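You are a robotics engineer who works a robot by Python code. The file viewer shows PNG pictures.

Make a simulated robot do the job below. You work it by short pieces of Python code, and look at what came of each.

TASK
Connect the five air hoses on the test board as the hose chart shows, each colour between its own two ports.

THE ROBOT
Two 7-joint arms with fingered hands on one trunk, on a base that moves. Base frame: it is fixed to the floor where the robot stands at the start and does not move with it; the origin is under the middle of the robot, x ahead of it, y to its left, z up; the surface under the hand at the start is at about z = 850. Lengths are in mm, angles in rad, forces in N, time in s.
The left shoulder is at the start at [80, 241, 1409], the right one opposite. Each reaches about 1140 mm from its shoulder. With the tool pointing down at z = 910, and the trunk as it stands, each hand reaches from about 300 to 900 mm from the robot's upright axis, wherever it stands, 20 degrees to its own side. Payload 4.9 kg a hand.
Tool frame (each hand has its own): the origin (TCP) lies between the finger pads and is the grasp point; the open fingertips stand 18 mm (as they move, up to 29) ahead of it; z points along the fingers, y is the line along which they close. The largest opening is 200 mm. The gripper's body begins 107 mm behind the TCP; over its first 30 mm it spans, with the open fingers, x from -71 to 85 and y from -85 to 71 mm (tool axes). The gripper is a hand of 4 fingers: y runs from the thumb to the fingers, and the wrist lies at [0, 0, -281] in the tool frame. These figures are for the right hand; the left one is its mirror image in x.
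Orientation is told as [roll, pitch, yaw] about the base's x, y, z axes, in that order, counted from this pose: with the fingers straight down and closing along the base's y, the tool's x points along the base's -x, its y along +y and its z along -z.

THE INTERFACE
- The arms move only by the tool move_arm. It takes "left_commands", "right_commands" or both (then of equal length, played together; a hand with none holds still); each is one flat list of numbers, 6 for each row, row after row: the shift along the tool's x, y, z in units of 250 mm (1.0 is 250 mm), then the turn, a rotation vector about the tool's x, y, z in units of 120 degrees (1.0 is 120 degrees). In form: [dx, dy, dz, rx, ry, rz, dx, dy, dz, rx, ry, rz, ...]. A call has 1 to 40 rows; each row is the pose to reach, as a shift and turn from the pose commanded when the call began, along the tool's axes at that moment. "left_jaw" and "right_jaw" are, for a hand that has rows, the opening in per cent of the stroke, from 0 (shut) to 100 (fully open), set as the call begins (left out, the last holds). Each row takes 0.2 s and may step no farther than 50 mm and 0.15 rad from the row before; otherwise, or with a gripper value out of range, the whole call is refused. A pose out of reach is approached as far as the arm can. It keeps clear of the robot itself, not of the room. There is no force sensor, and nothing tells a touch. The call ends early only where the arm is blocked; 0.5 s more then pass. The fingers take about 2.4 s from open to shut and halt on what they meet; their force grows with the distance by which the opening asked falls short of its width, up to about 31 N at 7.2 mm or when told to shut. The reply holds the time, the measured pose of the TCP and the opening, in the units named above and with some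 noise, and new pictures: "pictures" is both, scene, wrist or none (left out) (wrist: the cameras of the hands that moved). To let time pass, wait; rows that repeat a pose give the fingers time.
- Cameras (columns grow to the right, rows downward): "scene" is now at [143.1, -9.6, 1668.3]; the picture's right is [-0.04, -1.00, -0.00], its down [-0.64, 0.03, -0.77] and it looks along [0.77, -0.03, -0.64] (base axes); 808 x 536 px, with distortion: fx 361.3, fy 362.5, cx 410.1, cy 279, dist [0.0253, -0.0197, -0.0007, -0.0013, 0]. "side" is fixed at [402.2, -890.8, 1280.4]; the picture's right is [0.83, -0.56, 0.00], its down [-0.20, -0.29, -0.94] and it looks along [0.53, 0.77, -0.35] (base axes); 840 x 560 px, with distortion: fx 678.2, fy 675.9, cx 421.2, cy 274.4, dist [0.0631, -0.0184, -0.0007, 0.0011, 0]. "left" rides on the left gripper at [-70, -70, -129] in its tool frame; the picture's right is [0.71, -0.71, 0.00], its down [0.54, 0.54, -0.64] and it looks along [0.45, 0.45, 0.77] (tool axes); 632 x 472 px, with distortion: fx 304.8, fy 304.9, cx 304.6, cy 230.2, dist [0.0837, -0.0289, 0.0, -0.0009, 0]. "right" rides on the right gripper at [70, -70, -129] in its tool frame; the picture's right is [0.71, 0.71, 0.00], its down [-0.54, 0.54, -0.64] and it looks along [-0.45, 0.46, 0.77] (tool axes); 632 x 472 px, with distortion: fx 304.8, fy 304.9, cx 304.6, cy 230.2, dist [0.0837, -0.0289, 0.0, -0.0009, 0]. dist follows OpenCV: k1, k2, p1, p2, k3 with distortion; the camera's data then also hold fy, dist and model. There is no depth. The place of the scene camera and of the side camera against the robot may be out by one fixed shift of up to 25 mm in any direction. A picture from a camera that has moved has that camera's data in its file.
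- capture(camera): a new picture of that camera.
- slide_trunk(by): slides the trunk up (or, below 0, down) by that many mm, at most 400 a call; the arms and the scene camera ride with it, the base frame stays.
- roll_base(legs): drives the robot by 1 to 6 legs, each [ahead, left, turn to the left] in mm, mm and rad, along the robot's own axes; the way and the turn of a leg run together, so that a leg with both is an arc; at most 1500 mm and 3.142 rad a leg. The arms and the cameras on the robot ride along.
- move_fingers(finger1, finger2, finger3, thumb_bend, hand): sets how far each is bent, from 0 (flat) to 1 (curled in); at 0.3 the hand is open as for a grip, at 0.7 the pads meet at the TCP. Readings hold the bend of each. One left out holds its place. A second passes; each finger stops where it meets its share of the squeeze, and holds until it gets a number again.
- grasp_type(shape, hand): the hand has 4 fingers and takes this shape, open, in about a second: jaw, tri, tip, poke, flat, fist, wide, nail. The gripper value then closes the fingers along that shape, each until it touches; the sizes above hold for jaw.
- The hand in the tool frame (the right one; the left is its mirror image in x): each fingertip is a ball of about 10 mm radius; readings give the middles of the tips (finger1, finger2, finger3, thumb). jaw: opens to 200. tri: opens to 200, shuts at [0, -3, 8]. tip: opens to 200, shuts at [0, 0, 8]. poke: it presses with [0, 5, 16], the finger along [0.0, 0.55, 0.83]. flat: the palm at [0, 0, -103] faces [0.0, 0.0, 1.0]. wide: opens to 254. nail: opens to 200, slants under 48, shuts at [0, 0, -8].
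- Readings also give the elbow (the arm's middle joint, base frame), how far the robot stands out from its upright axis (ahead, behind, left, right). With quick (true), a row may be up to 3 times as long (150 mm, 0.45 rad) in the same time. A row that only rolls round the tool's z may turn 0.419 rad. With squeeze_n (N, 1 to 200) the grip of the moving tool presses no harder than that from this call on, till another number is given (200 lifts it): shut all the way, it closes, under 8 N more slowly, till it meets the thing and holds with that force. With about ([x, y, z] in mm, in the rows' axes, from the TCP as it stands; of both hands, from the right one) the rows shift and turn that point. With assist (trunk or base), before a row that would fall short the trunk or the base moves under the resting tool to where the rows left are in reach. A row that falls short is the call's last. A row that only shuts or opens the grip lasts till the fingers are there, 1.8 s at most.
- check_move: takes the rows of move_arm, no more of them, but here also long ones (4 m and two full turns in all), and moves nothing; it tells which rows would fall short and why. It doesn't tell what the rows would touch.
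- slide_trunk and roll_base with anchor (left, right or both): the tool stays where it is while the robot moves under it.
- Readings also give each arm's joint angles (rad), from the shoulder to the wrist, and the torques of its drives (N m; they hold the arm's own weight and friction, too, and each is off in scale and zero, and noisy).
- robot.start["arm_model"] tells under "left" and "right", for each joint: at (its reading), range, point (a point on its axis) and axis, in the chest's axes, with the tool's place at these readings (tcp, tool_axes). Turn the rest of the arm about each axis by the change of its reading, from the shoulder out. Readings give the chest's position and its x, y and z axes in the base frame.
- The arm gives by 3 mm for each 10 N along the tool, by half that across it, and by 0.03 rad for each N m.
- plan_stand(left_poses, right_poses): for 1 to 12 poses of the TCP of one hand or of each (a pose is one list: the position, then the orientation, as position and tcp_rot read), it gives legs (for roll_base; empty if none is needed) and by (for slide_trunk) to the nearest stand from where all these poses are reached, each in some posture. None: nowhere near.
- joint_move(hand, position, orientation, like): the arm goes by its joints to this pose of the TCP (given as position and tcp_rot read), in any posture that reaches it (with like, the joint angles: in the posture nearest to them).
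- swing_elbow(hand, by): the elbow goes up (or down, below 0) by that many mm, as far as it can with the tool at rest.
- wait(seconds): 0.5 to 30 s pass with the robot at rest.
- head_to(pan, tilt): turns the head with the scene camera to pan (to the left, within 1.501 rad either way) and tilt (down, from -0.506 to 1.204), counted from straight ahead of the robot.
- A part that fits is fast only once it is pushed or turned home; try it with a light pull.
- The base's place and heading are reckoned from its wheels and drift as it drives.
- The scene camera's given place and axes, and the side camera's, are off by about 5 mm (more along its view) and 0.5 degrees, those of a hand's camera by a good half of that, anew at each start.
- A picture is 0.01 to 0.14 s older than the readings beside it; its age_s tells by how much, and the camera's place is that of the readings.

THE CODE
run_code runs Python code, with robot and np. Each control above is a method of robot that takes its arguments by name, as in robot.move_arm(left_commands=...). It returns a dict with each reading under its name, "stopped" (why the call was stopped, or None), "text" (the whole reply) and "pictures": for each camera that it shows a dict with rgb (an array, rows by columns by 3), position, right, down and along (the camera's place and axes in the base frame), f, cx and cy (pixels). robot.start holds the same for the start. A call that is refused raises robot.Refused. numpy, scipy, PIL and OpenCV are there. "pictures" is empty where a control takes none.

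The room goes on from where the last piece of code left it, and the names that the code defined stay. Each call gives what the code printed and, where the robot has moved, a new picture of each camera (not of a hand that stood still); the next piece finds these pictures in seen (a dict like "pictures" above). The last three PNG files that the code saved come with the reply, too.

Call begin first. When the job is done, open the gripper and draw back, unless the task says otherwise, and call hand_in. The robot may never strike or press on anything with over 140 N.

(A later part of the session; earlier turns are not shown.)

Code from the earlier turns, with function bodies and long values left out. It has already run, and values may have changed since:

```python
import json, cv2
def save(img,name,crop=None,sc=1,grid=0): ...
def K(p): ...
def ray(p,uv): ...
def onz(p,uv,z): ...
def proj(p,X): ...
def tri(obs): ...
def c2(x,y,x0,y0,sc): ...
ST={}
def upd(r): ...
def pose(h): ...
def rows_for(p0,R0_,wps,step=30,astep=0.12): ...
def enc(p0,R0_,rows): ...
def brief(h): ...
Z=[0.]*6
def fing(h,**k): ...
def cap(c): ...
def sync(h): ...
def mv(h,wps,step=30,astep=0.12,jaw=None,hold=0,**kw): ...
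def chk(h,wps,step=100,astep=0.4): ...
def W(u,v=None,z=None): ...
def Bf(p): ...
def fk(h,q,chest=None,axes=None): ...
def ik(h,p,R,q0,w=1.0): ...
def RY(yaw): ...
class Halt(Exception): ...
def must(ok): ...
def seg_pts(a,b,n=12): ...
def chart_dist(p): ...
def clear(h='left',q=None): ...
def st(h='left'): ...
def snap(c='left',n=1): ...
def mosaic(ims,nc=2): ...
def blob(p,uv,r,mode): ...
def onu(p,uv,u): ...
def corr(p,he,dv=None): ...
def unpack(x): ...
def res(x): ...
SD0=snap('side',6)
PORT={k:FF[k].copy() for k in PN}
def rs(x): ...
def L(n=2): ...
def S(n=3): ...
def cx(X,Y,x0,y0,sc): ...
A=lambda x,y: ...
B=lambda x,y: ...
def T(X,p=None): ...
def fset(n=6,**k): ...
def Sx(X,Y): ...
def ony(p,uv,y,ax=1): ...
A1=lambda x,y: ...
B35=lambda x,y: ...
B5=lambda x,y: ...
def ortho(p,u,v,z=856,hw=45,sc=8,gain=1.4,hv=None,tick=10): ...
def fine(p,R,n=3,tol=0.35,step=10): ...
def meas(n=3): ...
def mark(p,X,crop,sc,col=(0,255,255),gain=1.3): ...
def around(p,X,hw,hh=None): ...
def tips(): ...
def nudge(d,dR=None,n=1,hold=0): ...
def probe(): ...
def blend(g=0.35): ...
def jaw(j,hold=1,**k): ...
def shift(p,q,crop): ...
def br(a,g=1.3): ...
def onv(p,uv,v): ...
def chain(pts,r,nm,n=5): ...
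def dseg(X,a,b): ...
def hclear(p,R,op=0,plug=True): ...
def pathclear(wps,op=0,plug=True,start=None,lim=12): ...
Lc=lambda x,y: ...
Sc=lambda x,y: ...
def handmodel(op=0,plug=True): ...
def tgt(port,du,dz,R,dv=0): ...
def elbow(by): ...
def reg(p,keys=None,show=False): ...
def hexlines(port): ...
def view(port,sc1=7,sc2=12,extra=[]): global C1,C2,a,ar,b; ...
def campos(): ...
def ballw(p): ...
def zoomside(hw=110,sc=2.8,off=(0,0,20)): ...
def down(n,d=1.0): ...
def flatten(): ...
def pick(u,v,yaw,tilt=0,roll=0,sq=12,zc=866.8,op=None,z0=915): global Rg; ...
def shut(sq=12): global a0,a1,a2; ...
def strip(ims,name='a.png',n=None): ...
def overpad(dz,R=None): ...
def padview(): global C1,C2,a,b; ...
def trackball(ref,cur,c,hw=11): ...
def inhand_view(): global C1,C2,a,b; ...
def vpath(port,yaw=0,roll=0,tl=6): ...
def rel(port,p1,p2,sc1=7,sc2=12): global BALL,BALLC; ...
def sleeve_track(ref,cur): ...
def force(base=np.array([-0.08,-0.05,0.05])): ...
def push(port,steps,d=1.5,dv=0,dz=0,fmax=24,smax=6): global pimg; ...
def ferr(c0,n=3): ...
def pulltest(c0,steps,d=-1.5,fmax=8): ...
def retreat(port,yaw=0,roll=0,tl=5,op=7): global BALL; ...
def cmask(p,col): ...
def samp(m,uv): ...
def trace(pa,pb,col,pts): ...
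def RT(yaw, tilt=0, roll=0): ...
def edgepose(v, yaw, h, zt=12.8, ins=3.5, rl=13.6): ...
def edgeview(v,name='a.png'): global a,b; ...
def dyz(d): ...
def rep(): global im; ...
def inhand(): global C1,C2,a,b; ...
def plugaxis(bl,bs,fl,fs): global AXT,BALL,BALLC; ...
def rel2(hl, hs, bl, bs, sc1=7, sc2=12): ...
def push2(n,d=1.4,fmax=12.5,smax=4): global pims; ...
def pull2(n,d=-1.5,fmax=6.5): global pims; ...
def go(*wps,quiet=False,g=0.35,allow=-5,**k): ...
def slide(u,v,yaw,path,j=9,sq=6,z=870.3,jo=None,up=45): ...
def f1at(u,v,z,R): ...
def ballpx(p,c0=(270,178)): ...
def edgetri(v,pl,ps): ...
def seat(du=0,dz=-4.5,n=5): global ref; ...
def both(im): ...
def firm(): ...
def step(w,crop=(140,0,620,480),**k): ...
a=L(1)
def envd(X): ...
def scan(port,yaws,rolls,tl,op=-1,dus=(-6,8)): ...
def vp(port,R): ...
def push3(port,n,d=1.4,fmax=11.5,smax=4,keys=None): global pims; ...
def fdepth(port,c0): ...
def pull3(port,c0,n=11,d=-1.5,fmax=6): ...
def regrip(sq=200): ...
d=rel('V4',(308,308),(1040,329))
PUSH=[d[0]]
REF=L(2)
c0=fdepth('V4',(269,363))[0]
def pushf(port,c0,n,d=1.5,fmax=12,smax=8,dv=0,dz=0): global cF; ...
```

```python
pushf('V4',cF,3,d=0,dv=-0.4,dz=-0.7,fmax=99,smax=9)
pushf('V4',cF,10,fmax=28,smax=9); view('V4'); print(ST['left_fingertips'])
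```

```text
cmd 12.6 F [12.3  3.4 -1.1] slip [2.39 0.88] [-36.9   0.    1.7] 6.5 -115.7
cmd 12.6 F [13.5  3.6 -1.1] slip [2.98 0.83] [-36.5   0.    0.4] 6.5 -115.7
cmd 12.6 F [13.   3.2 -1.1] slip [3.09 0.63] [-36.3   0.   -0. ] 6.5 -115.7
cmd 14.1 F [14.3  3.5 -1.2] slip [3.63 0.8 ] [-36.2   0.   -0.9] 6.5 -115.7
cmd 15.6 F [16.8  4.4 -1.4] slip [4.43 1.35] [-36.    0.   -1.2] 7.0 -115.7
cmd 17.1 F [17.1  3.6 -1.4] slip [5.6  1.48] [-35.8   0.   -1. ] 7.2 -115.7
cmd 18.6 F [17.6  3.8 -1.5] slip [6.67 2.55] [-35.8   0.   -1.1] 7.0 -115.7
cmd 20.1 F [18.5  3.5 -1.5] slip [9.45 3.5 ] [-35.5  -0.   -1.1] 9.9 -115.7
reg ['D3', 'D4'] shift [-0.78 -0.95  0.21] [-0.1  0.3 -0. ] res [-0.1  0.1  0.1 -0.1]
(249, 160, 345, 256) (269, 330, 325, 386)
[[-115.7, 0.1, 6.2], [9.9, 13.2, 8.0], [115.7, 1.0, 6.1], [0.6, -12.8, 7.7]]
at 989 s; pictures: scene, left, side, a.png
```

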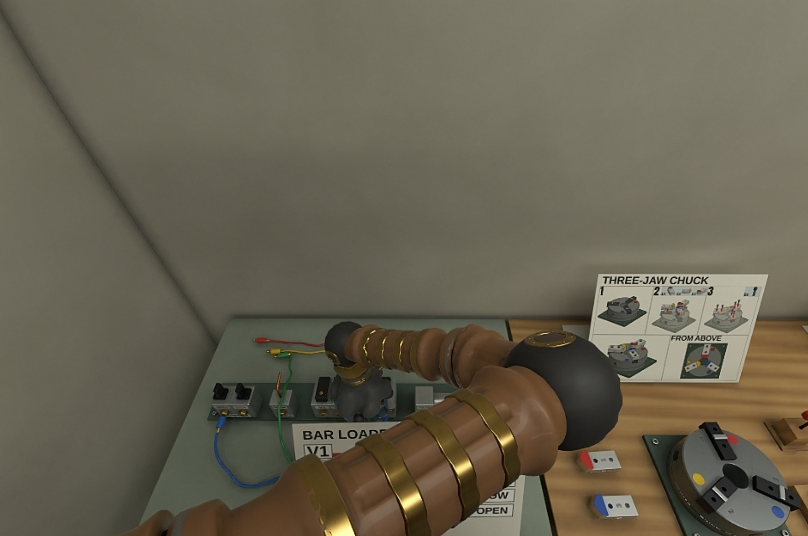

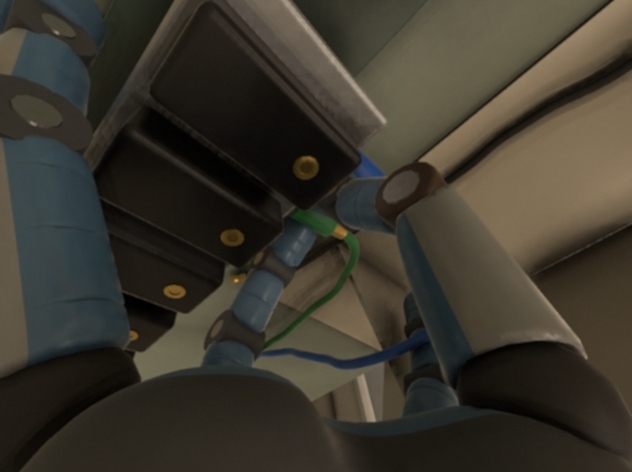

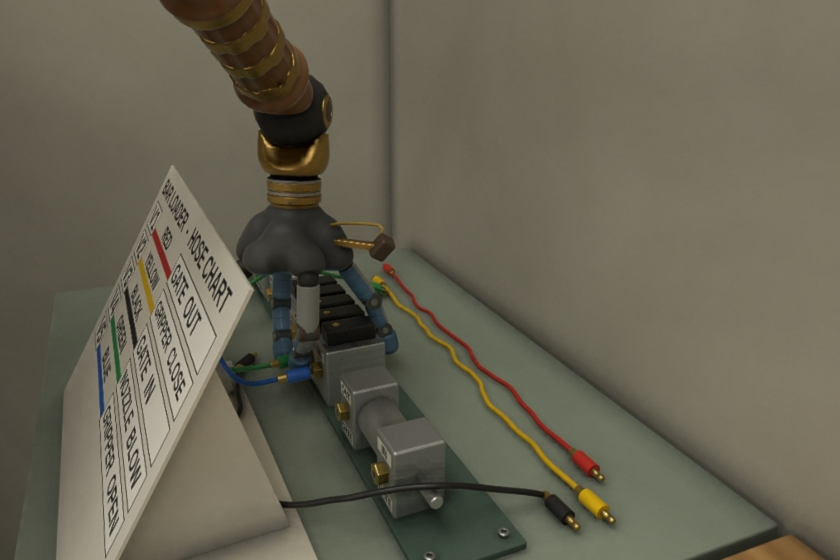

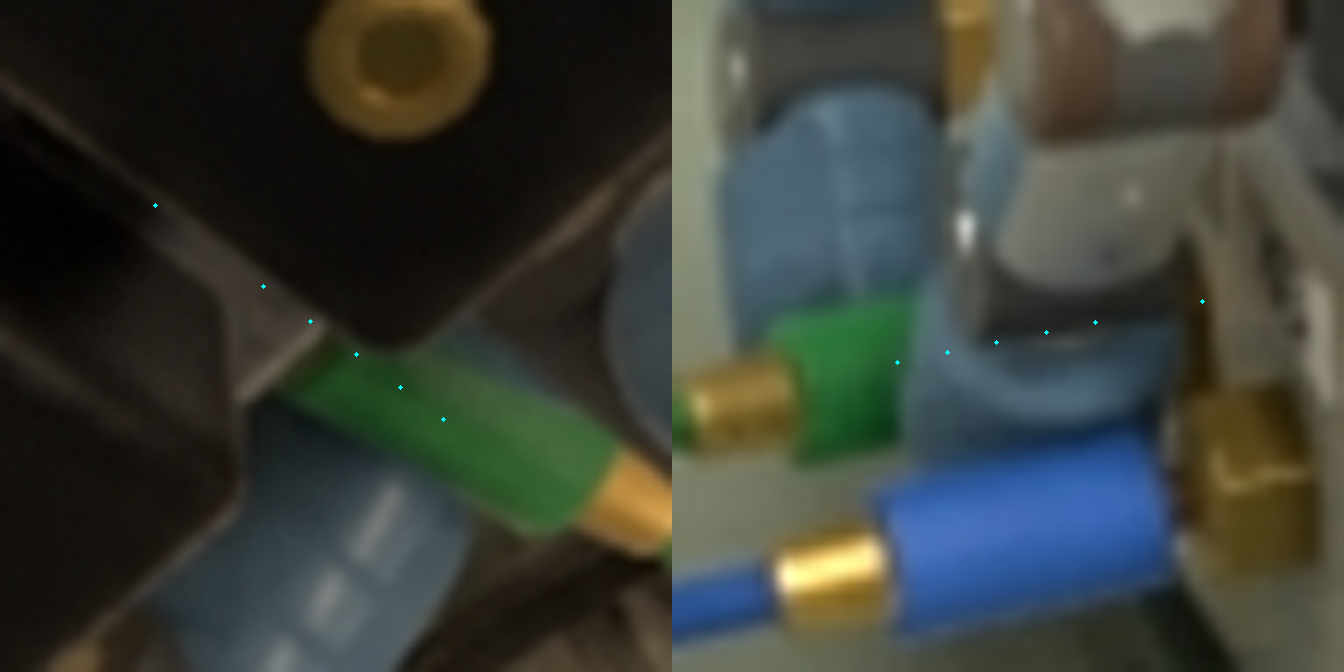

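```python
nudge((-11,0.5,1),n=4,hold=2); print(force(),fdepth('V4',cF))
upd(robot.move_arm(left_commands=Z*1,left_jaw=8)); print(ST['left_fingertips'],force(),fdepth('V4',cF)); blend(0.7); st()
R=RT(-1,-2,2.5); go(((698,-73.0,903.5),R),step=4); print(force(),fdepth('V4',cF)); view('V4')
```

```text
[ 1.6  2.7 -0.3] (array([273.9 , 362.74]), array([-35.9,   0. ,  -0.5]))
[[-142.7, -0.2, -11.4], [0.2, 19.1, 9.0], [144.9, 0.3, -13.0], [0.4, -17.8, 7.3]] [-0.6 -0.8  0.1] (array([273.03, 362.06]), array([-36.8,   0. ,   0.6]))
uvz [705.9 -72.8 904.3] rpy [-4.1  3.4  0.2] q [-1.12  1.43  2.27  1.94 -1.14 -1.09  0.57] elb [ 509. -315. 1424.] {'fore': 72, 'upper': 259, 'wrist': 59, 'palm': 54, 'cam': 161} t 991.8
uvz [697.2 -73.5 903.1] rpy [-2.1  2.  -1.2] q [-1.17  1.43  2.27  1.97 -1.11 -1.06  0.56] elb [ 490. -323. 1422.] {'fore': 61, 'upper': 262, 'wrist': 46, 'palm': 44, 'cam': 150} t 992.7
[-0.8  0.   0. ] (array([272.86, 362.3 ]), array([-37. ,   0. ,   0.4]))
reg ['D3', 'D4', 'D5'] shift [ 0.7  -1.77 -0.42] [-0.  -0.2 -0.2] res [-0.2  0.2  0.4 -0.3 -0.1 -0. ]
(238, 148, 334, 244) (269, 330, 325, 386)
at 993 s; pictures: scene, left, side, a.png
```

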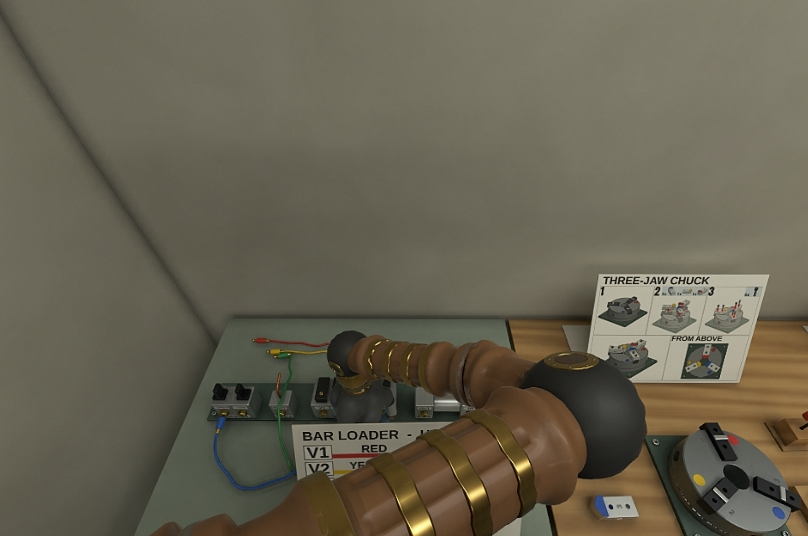

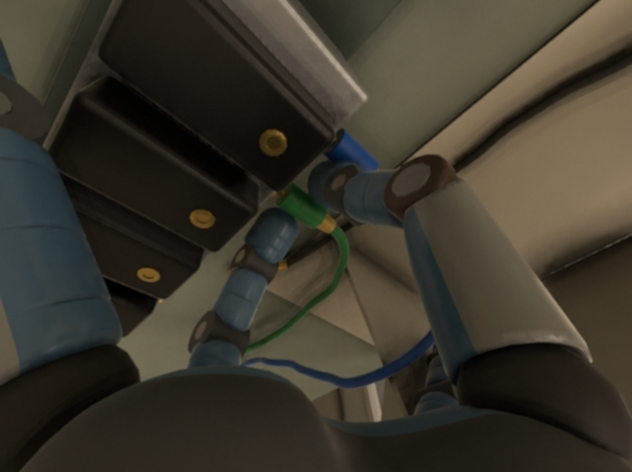

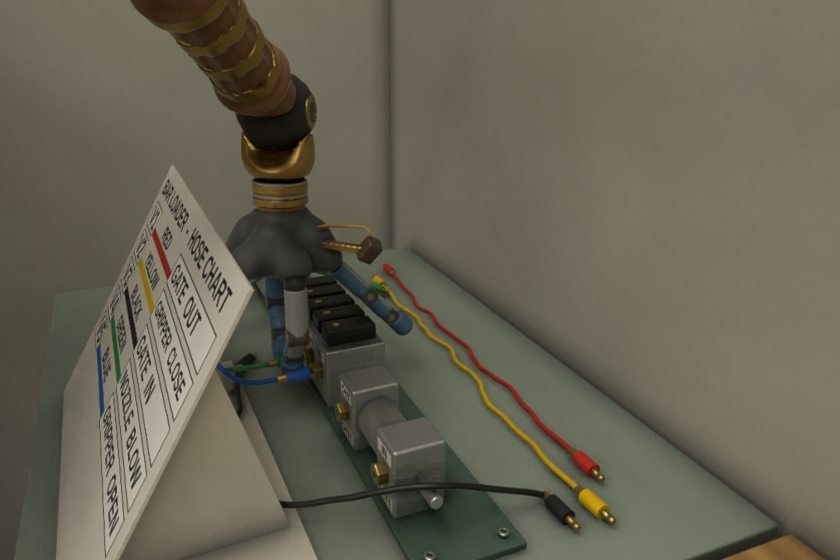

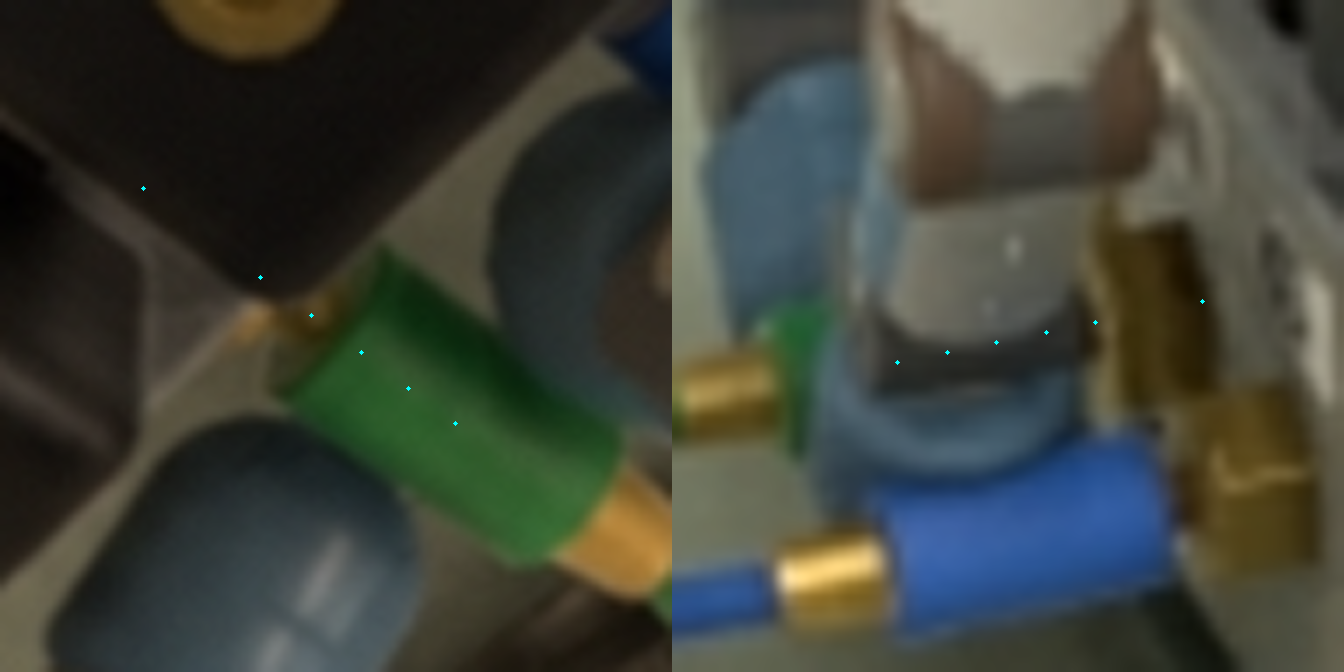

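```python
ims=[]
def sview(port,hw=45,sc=7,n=3,off=-25): 
    s=S(n); return mark(s,[PORT[port]+W(d,0,0) for d in(-60,-40,0)],around(s,PORT[port]+W(off,0,0),hw,int(hw*.7)),sc,gain=1.8)
for bd in (0.35,0.5,0.58):
    r=upd(robot.move_fingers(hand='left',finger3=bd)); upd(robot.wait(seconds=0.7)); print(ST['left_bend'],ST['left_fingertips'],force(),fdepth('V4',(273,362))); ims.append(sview('V4'))
a=L(2); ims.append(cv2.resize(br(a['rgb'][140:330,200:475],1.4),ims[0].shape[1::-1]))
save(mosaic(ims),'a.png')
```

```text
[0.0, 0.67, 0.34, 0.67] [[-145.5, -0.2, -13.1], [0.2, 19.1, 9.0], [100.7, 0.3, 8.5], [0.4, -17.8, 7.3]] [-0.7 -0.6  0. ] (array([272.95, 362.26]), array([-36.9,   0. ,   0.4]))
[0.0, 0.67, 0.5, 0.67] [[-145.5, -0.2, -13.1], [0.2, 19.1, 9.0], [61.1, -0.3, 8.8], [0.4, -17.8, 7.3]] [-0.4 -0.2  0. ] (array([272.91, 362.24]), array([-37. ,   0. ,   0.4]))
[0.0, 0.67, 0.55, 0.67] [[-145.5, -0.2, -13.1], [0.2, 19.1, 9.0], [46.1, -0.3, 9.8], [0.4, -17.8, 7.3]] [ 1.3 -0.2 -0. ] (array([272.74, 362.28]), array([-37.2,  -0. ,   0.4]))
at 998 s; pictures: scene, left, side, a.png
```

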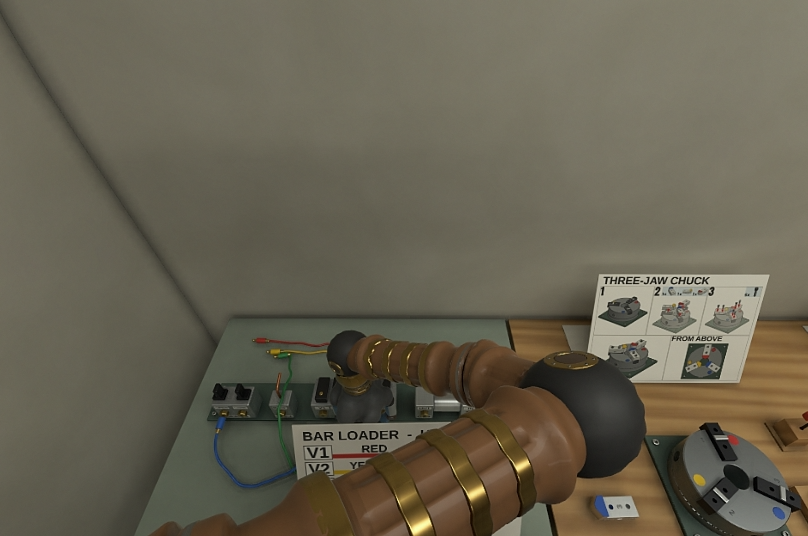

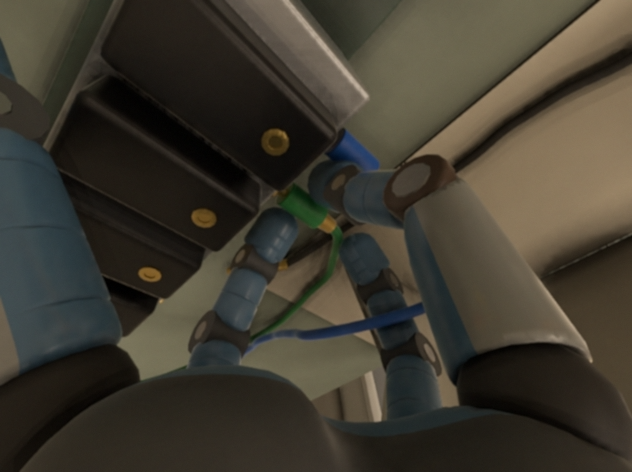

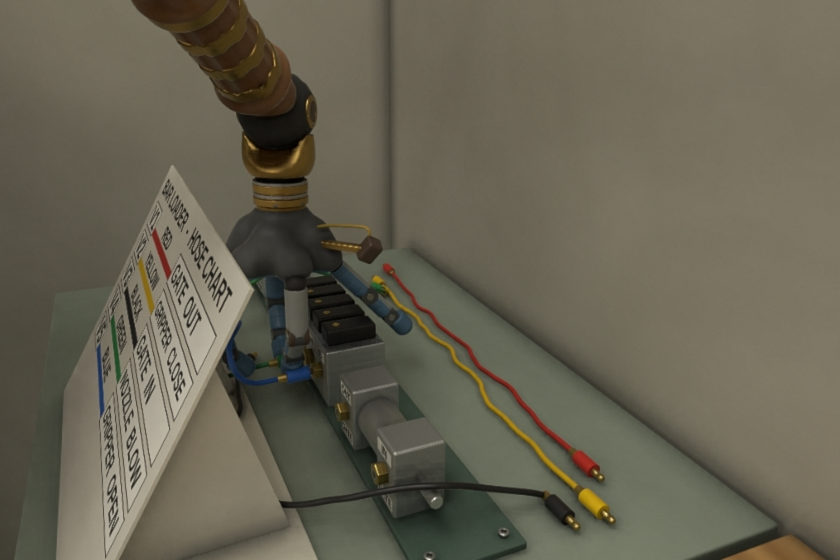

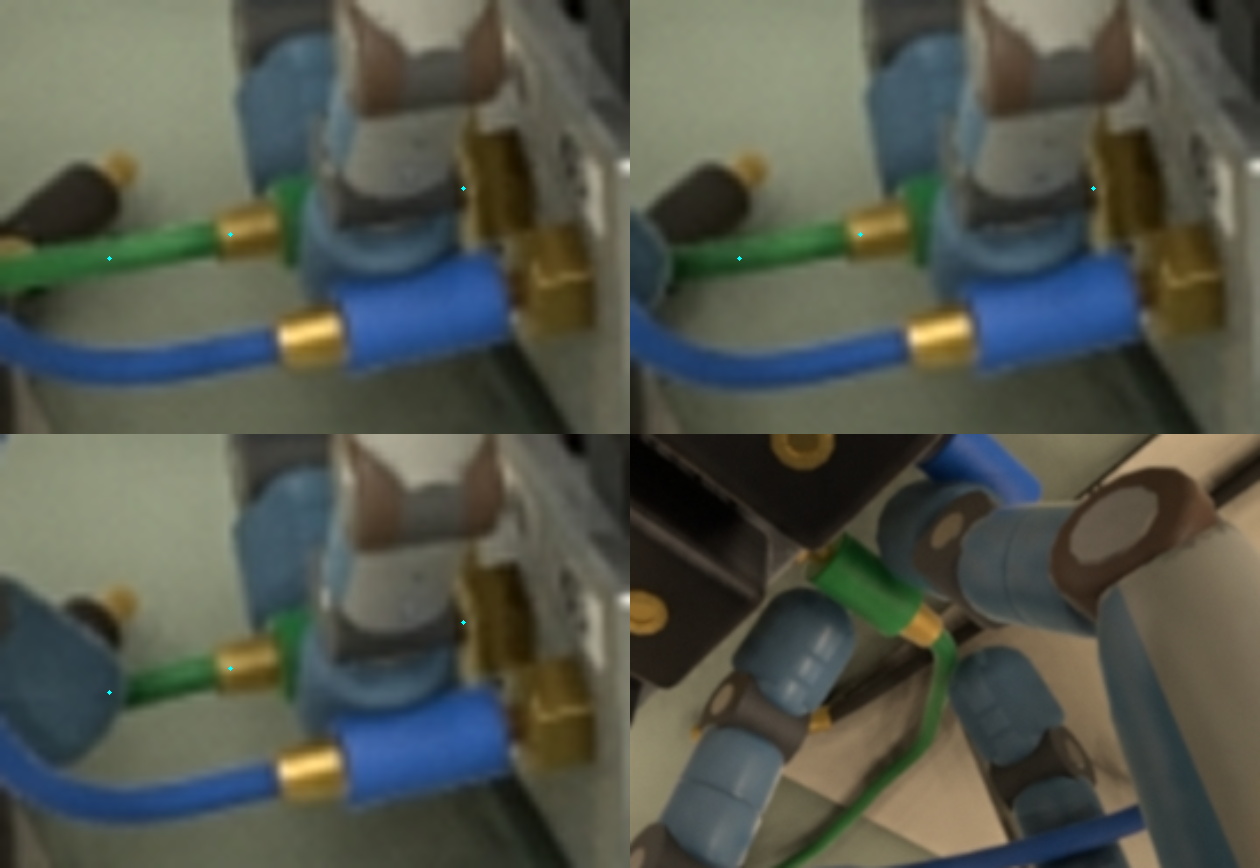

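```python
ims=[]
def lview(): 
    a=L(2); return cv2.resize(br(a['rgb'][150:283,235:428],1.4),(630,434),interpolation=cv2.INTER_CUBIC)
for bd in (0.63,0.75):
    r=upd(robot.move_fingers(hand='left',finger3=bd)); upd(robot.wait(seconds=1.0)); print(ST['left_bend'],ST['left_fingertips'],force(),fdepth('V4',(273,362)),fdepth('V5',(282,377))); ims+=[sview('V4'),lview()]
save(mosaic(ims),'a.png')
```

```text
[0.0, 0.67, 0.58, 0.67] [[-145.5, -0.2, -13.1], [0.2, 19.1, 9.0], [38.5, 1.2, 11.7], [0.4, -17.8, 7.3]] [ 3.8 -0.  -0.1] (array([273.03, 362.47]), array([-36.9,   0. ,   0.1])) (array([281.77, 377.61]), array([-35.1,   0. ,  -1.5]))
[0.0, 0.67, 0.59, 0.67] [[-145.5, -0.2, -13.1], [0.2, 19.1, 9.0], [32.9, 1.1, 13.7], [0.4, -17.8, 7.3]] [ 6.9 -0.3 -0.3] (array([273.48, 363.41]), array([-36.4,   0. ,  -1.3])) (array([281.78, 377.68]), array([-35.1,   0. ,  -1.6]))
at 1002 s; pictures: scene, side, a.png
```

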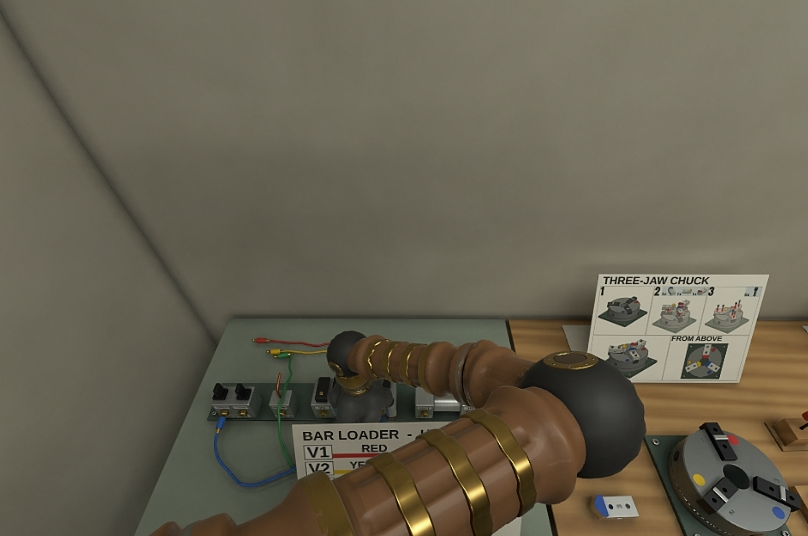

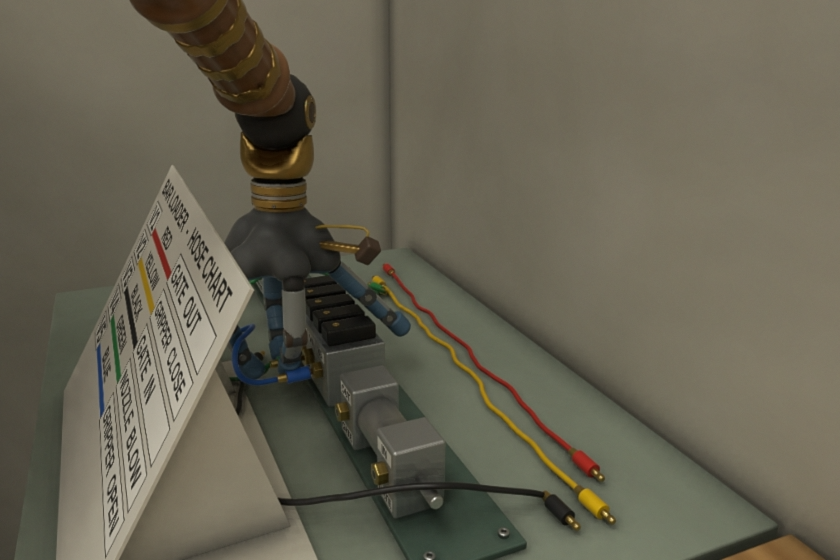

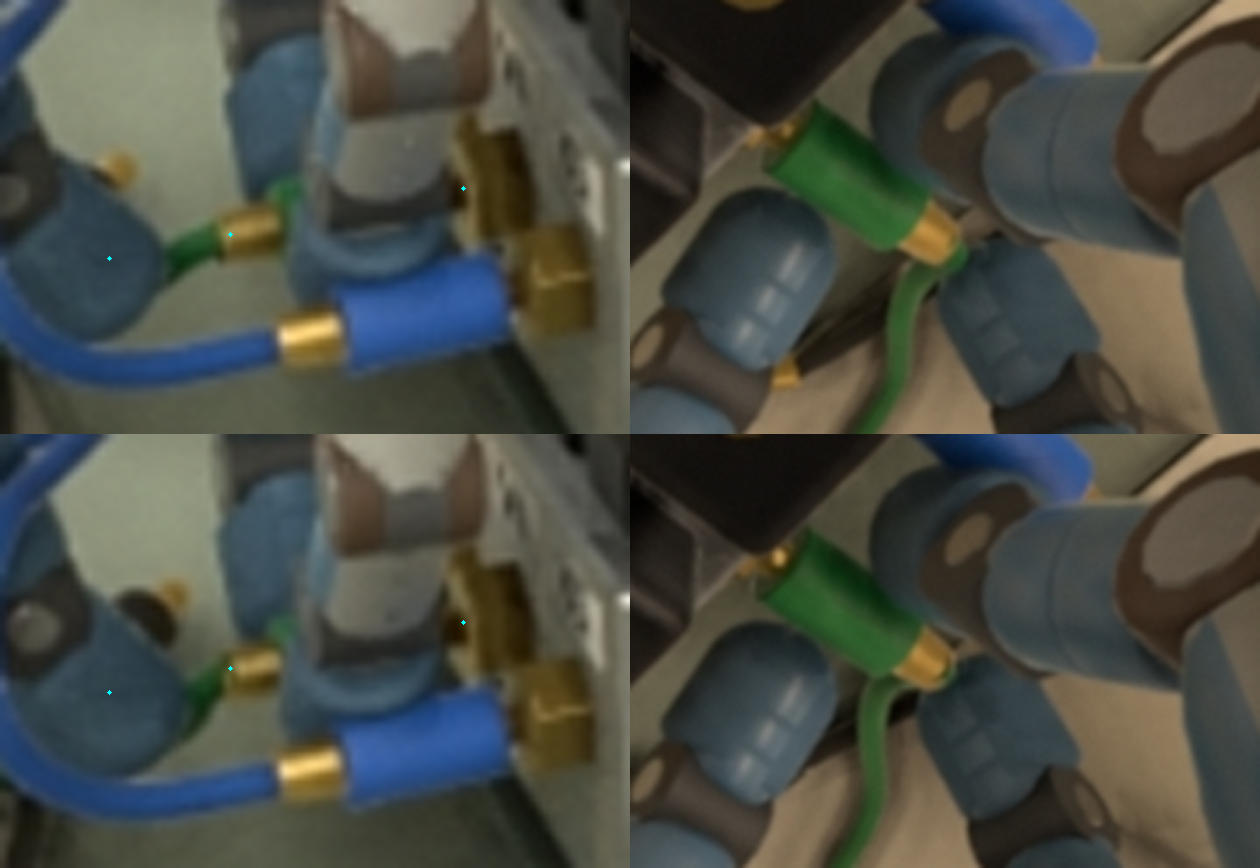

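```python
for i in range(3): upd(robot.move_fingers(hand='left',finger3=0.0)); upd(robot.wait(seconds=0.7))
print(ST['left_fingertips'],fdepth('V4',(273,362)))
s=S(4); print('chart shift px',shift(SD0,s,(225,265,262,320)),shift(SD0,s,(150,160,200,200)),shift(SD0,s,(255,512,300,545)),'valve',shift(SD0,s,(335,385,395,410)))
save(np.hstack([sview('V4'),lview()]),'a.png')
save(np.hstack([br(SD0['rgb'][140:560,40:340],1.3),br(s['rgb'][140:560,40:340],1.3)]),'b.png',sc=2)
```

```text
[[-145.5, -0.2, -13.1], [0.2, 19.1, 9.0], [140.9, 0.1, -9.8], [0.4, -17.8, 7.3]] (array([273.3 , 363.62]), array([-36.7,   0. ,  -1.5]))
chart shift px [-0.431  0.101] [-0.996  0.036] [-0.692  0.736] valve [0.164 0.276]
at 1007 s; pictures: scene, left, side, a.png, b.png
```

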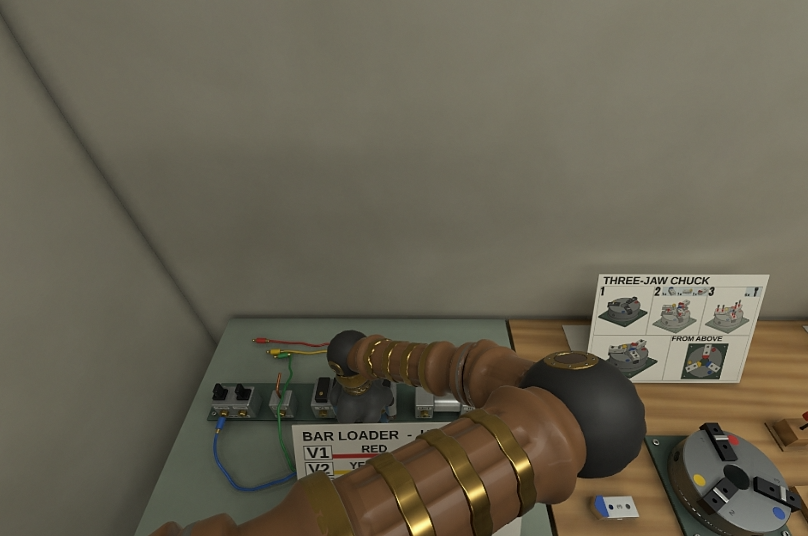

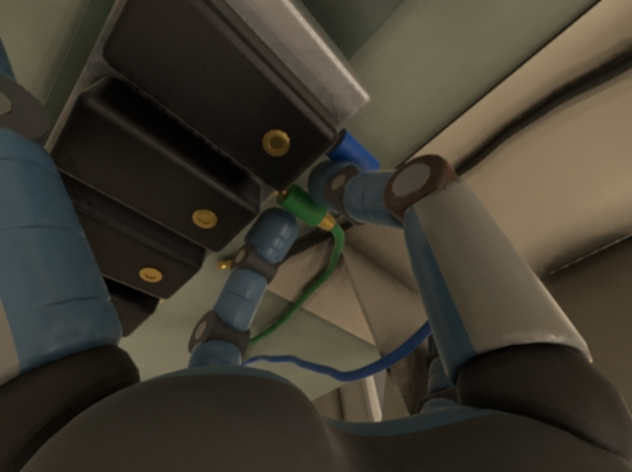

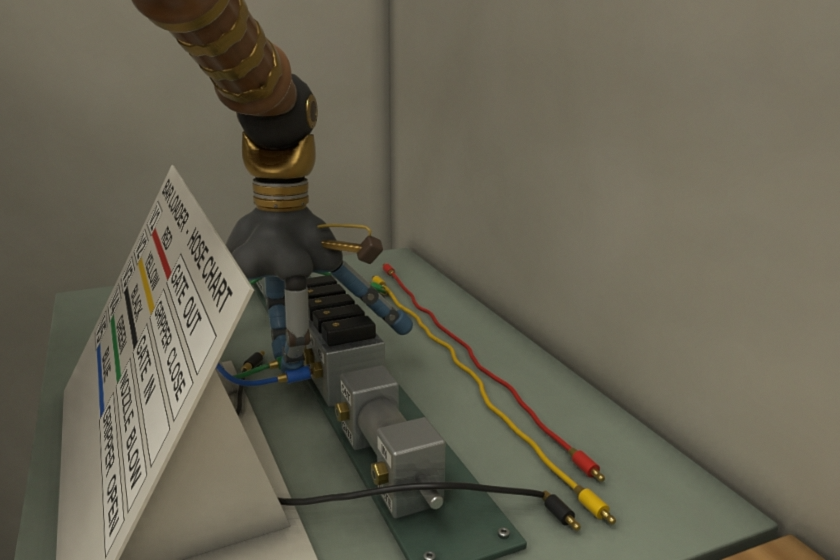

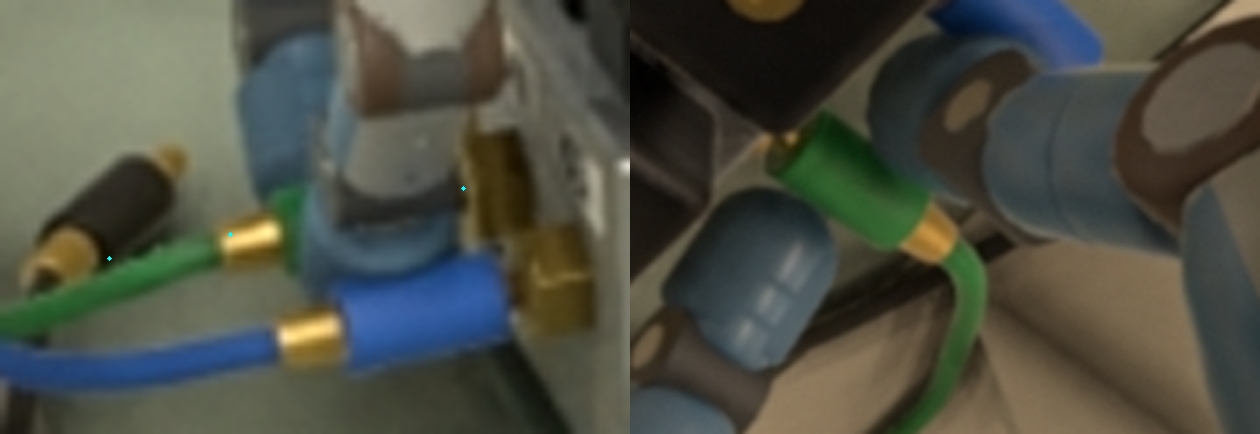

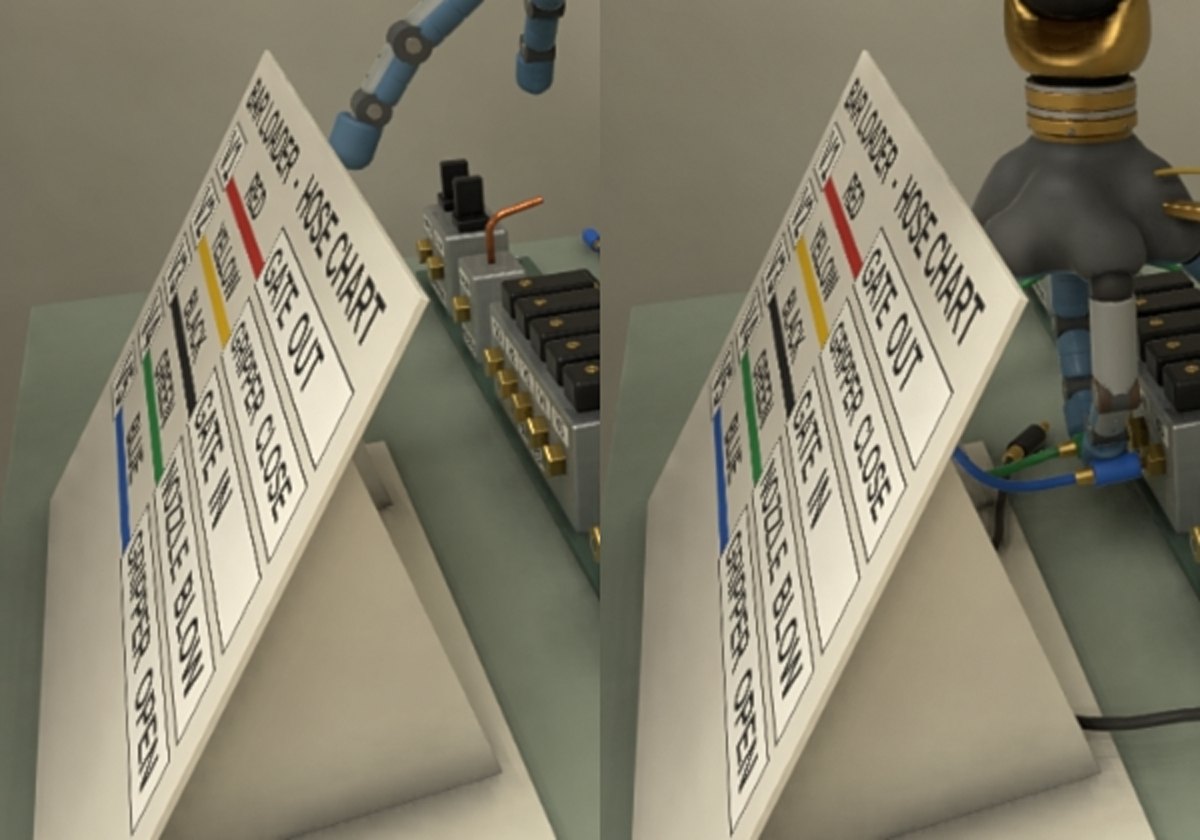

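```python
regrip(); REF=L(2); PUSH=[0]; cF=np.array([273.3,363.])
print(fdepth('V4',cF))
pushf('V4',cF,5,fmax=7,smax=6)
def wig(port,amp=1.5,n=8,cyc=1,adv=0.0,F0=None):
    global cF
    prev=np.zeros(2)
    for i in list(range(n*cyc+1))+[None]:
        p=np.zeros(2) if i is None else amp*np.array([np.cos(2*np.pi*i/n),np.sin(2*np.pi*i/n)])
        du=adv if F0 is None else float(np.clip((F0-force()[0])*0.35,-0.7,0.9))
        nudge((du,*(p-prev)),hold=1); prev=p; PUSH[0]+=du; cF,X=fdepth(port,cF); print('cmd %.1f'%PUSH[0],p.round(1),'F',force(),X,'f2x',ST['left_fingertips'][1][0])
wig('V4',1.6,8,2,F0=8)
view('V4')
```

```text
[0.12, 0.69, 0.15, 0.68] [[-135.3, -0.7, -3.9], [-0.3, 14.2, 7.4], [131.2, 0.0, -1.1], [-0.6, -12.4, 7.7]] [ 0.1  0.2 -0. ]
[0.0, 0.69, 0.0, 0.68] [[-142.3, 0.0, -11.4], [-0.3, 14.2, 7.4], [141.9, 0.3, -11.4], [-0.6, -12.4, 7.7]] [0. 0. 0.]
(array([272.83, 362.02]), array([-37.1,   0. ,   0.7]))
cmd 1.5 F [ 1.9  0.9 -0.1] slip [0.13 0.04] [-37.1   0.    0.7] 0.4 -142.3
cmd 3.0 F [ 3.7  0.7 -0.2] slip [0.41 0.2 ] [-37.2   0.    0.7] 0.4 -142.3
cmd 4.5 F [ 6.4  1.1 -0.3] slip [1.37 0.36] [-36.6   0.   -0.4] 0.4 -142.3
cmd 6.0 F [ 7.2  1.1 -0.3] slip [1.56 0.55] [-36.3   0.   -0.4] 0.9 -142.3
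cmd 6.3 [1.6 0. ] F [ 8.9  2.6 -0.5] [-36.4   0.    0.1] f2x 0.9
cmd 6.0 [1.1 1.1] F [ 8.   3.2 -0.5] [-36.2   0.    1.2] f2x 0.9
cmd 6.0 [0.  1.6] F [ 6.6  1.8 -0.3] [-36.    0.    1.6] f2x 0.9
cmd 6.5 [-1.1  1.1] F [ 7.3  1.1 -0.3] [-35.6   0.    0.5] f2x 0.9
cmd 6.7 [-1.6  0. ] F [ 6.4  0.4 -0.3] [-35.4  -0.   -0.9] f2x 0.9
cmd 7.3 [-1.1 -1.1] F [ 8.2  1.1 -0.4] [-35.3   0.   -1.2] f2x 0.9
cmd 7.2 [-0.  -1.6] F [ 9.   2.  -0.4] [-35.4   0.   -1.3] f2x 0.9
cmd 6.8 [ 1.1 -1.1] F [ 9.4  3.6 -0.5] [-35.4   0.   -1.3] f2x 0.9
cmd 6.4 [ 1.6 -0. ] F [ 7.9  3.6 -0.5] [-35.4  -0.   -0.9] f2x 0.9
cmd 6.4 [1.1 1.1] F [ 8.   3.5 -0.5] [-35.4   0.    0.2] f2x 0.9
cmd 6.4 [0.  1.6] F [ 5.8  2.  -0.3] [-35.1   0.    0.5] f2x 0.9
cmd 7.2 [-1.1  1.1] F [ 7.5  1.6 -0.4] [-35.2   0.    0.2] f2x 0.9
cmd 7.3 [-1.6  0. ] F [ 8.   0.1 -0.3] [-34.9   0.   -0.7] f2x 0.9
cmd 7.3 [-1.1 -1.1] F [ 8.7  0.7 -0.4] [-34.8   0.   -1. ] f2x 0.9
cmd 7.1 [-0.  -1.6] F [ 7.4  1.7 -0.3] [-34.8   0.   -1.1] f2x 0.9
cmd 7.3 [ 1.1 -1.1] F [ 8.6  2.9 -0.5] [-35.   -0.   -1.1] f2x 0.9
cmd 7.1 [ 1.6 -0. ] F [ 8.6  4.1 -0.5] [-35.    0.   -0.7] f2x 0.9
cmd 6.9 [0. 0.] F [ 9.   2.8 -0.5] [-34.9   0.   -0.8] f2x 0.9
reg ['D2', 'D3', 'D4'] shift [ 0.89 -2.59  1.76] [-0.4 -1.6  1.1] res [-4.1  0.1  0.3 -0.1  0.1 -0. ]
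(242, 153, 338, 249) (269, 330, 325, 386)
at 1021 s; pictures: scene, left, side, a.png
```

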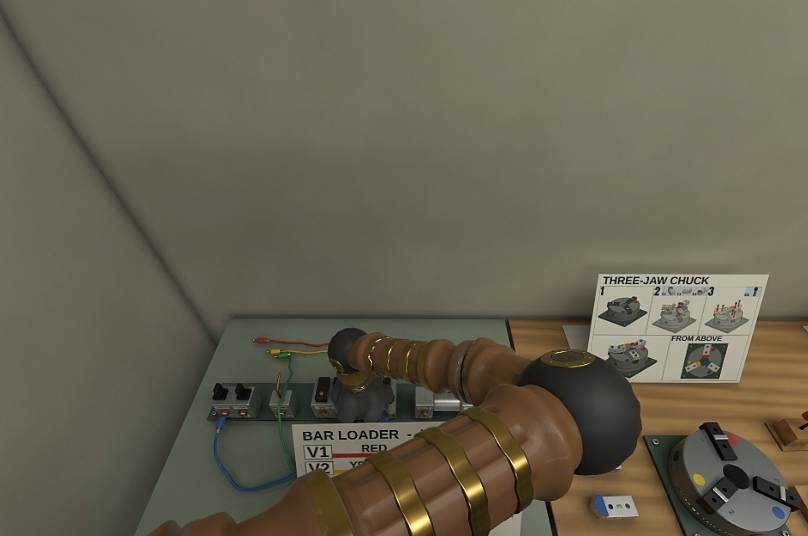

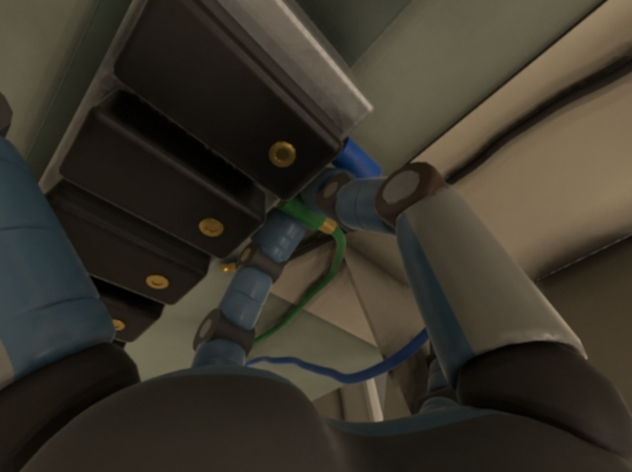

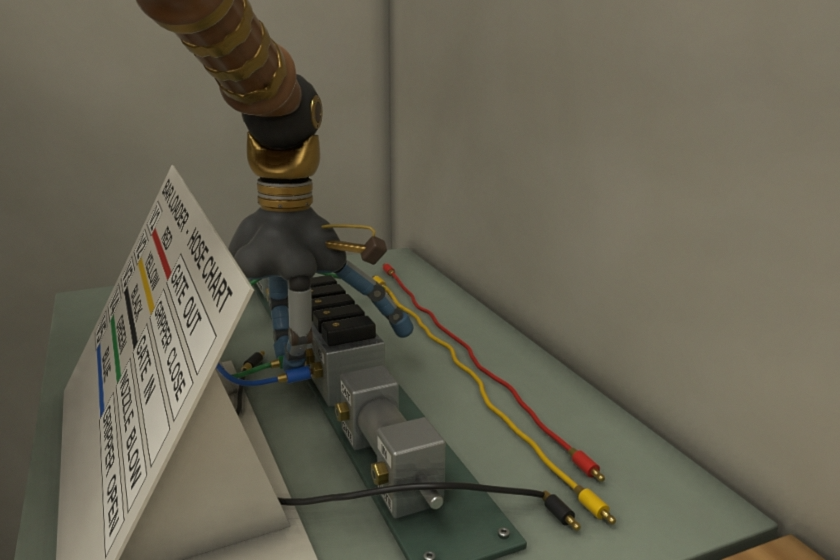

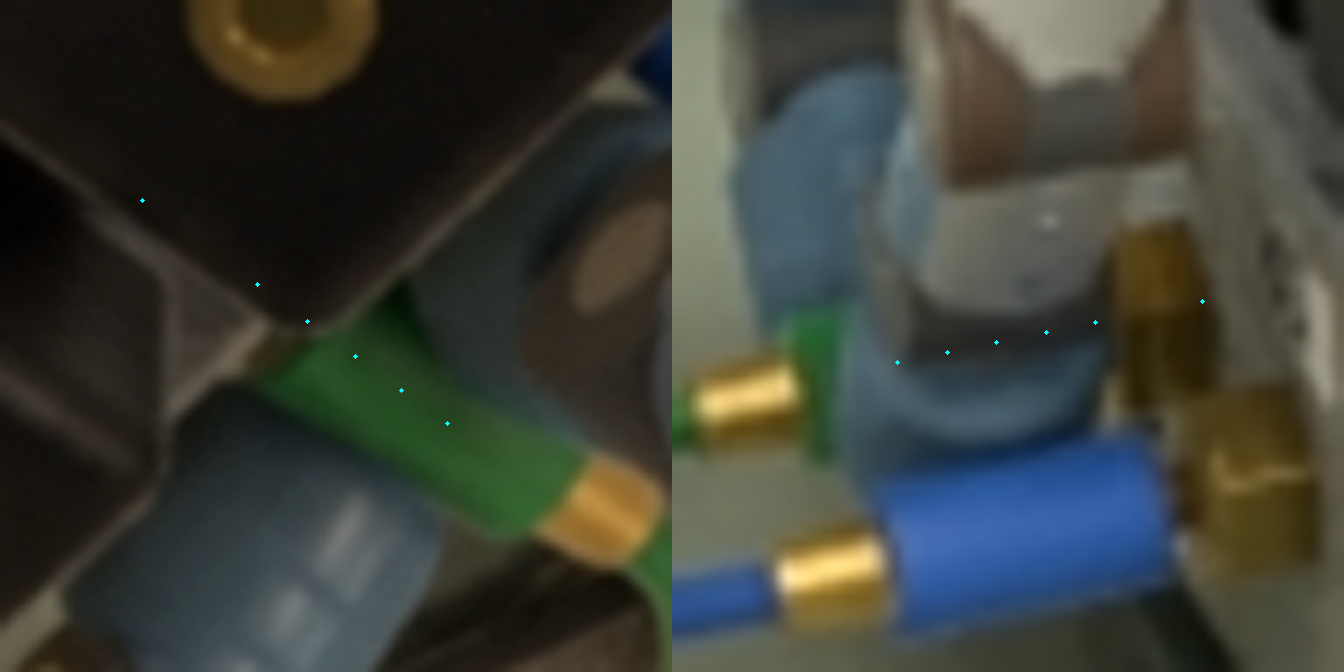

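```python
import inspect
names=[k for k,v in globals().items() if inspect.isfunction(v)]
st(); print(force())
```

```text
uvz [701.9 -73.6 904.8] rpy [-2.3  2.3 -1.2] q [-1.16  1.42  2.27  1.95 -1.13 -1.06  0.57] elb [ 496. -322. 1419.] {'fore': 66, 'upper': 260, 'wrist': 51, 'palm': 48, 'cam': 155} t 1021.4
[ 9.   2.8 -0.5]
at 1021 s; pictures: none, as the robot has not moved
```

```python
s=S(6); l=L(3)
save(np.hstack([mark(s,[],(240,325,360,405),8,gain=1.7)]),'a.png')
save(mark(l,[],(160,90,440,300),4,gain=1.5),'b.png')
save(s['rgb'],'c.png')
```

```text
at 1021 s; pictures: a.png, b.png, c.png
```

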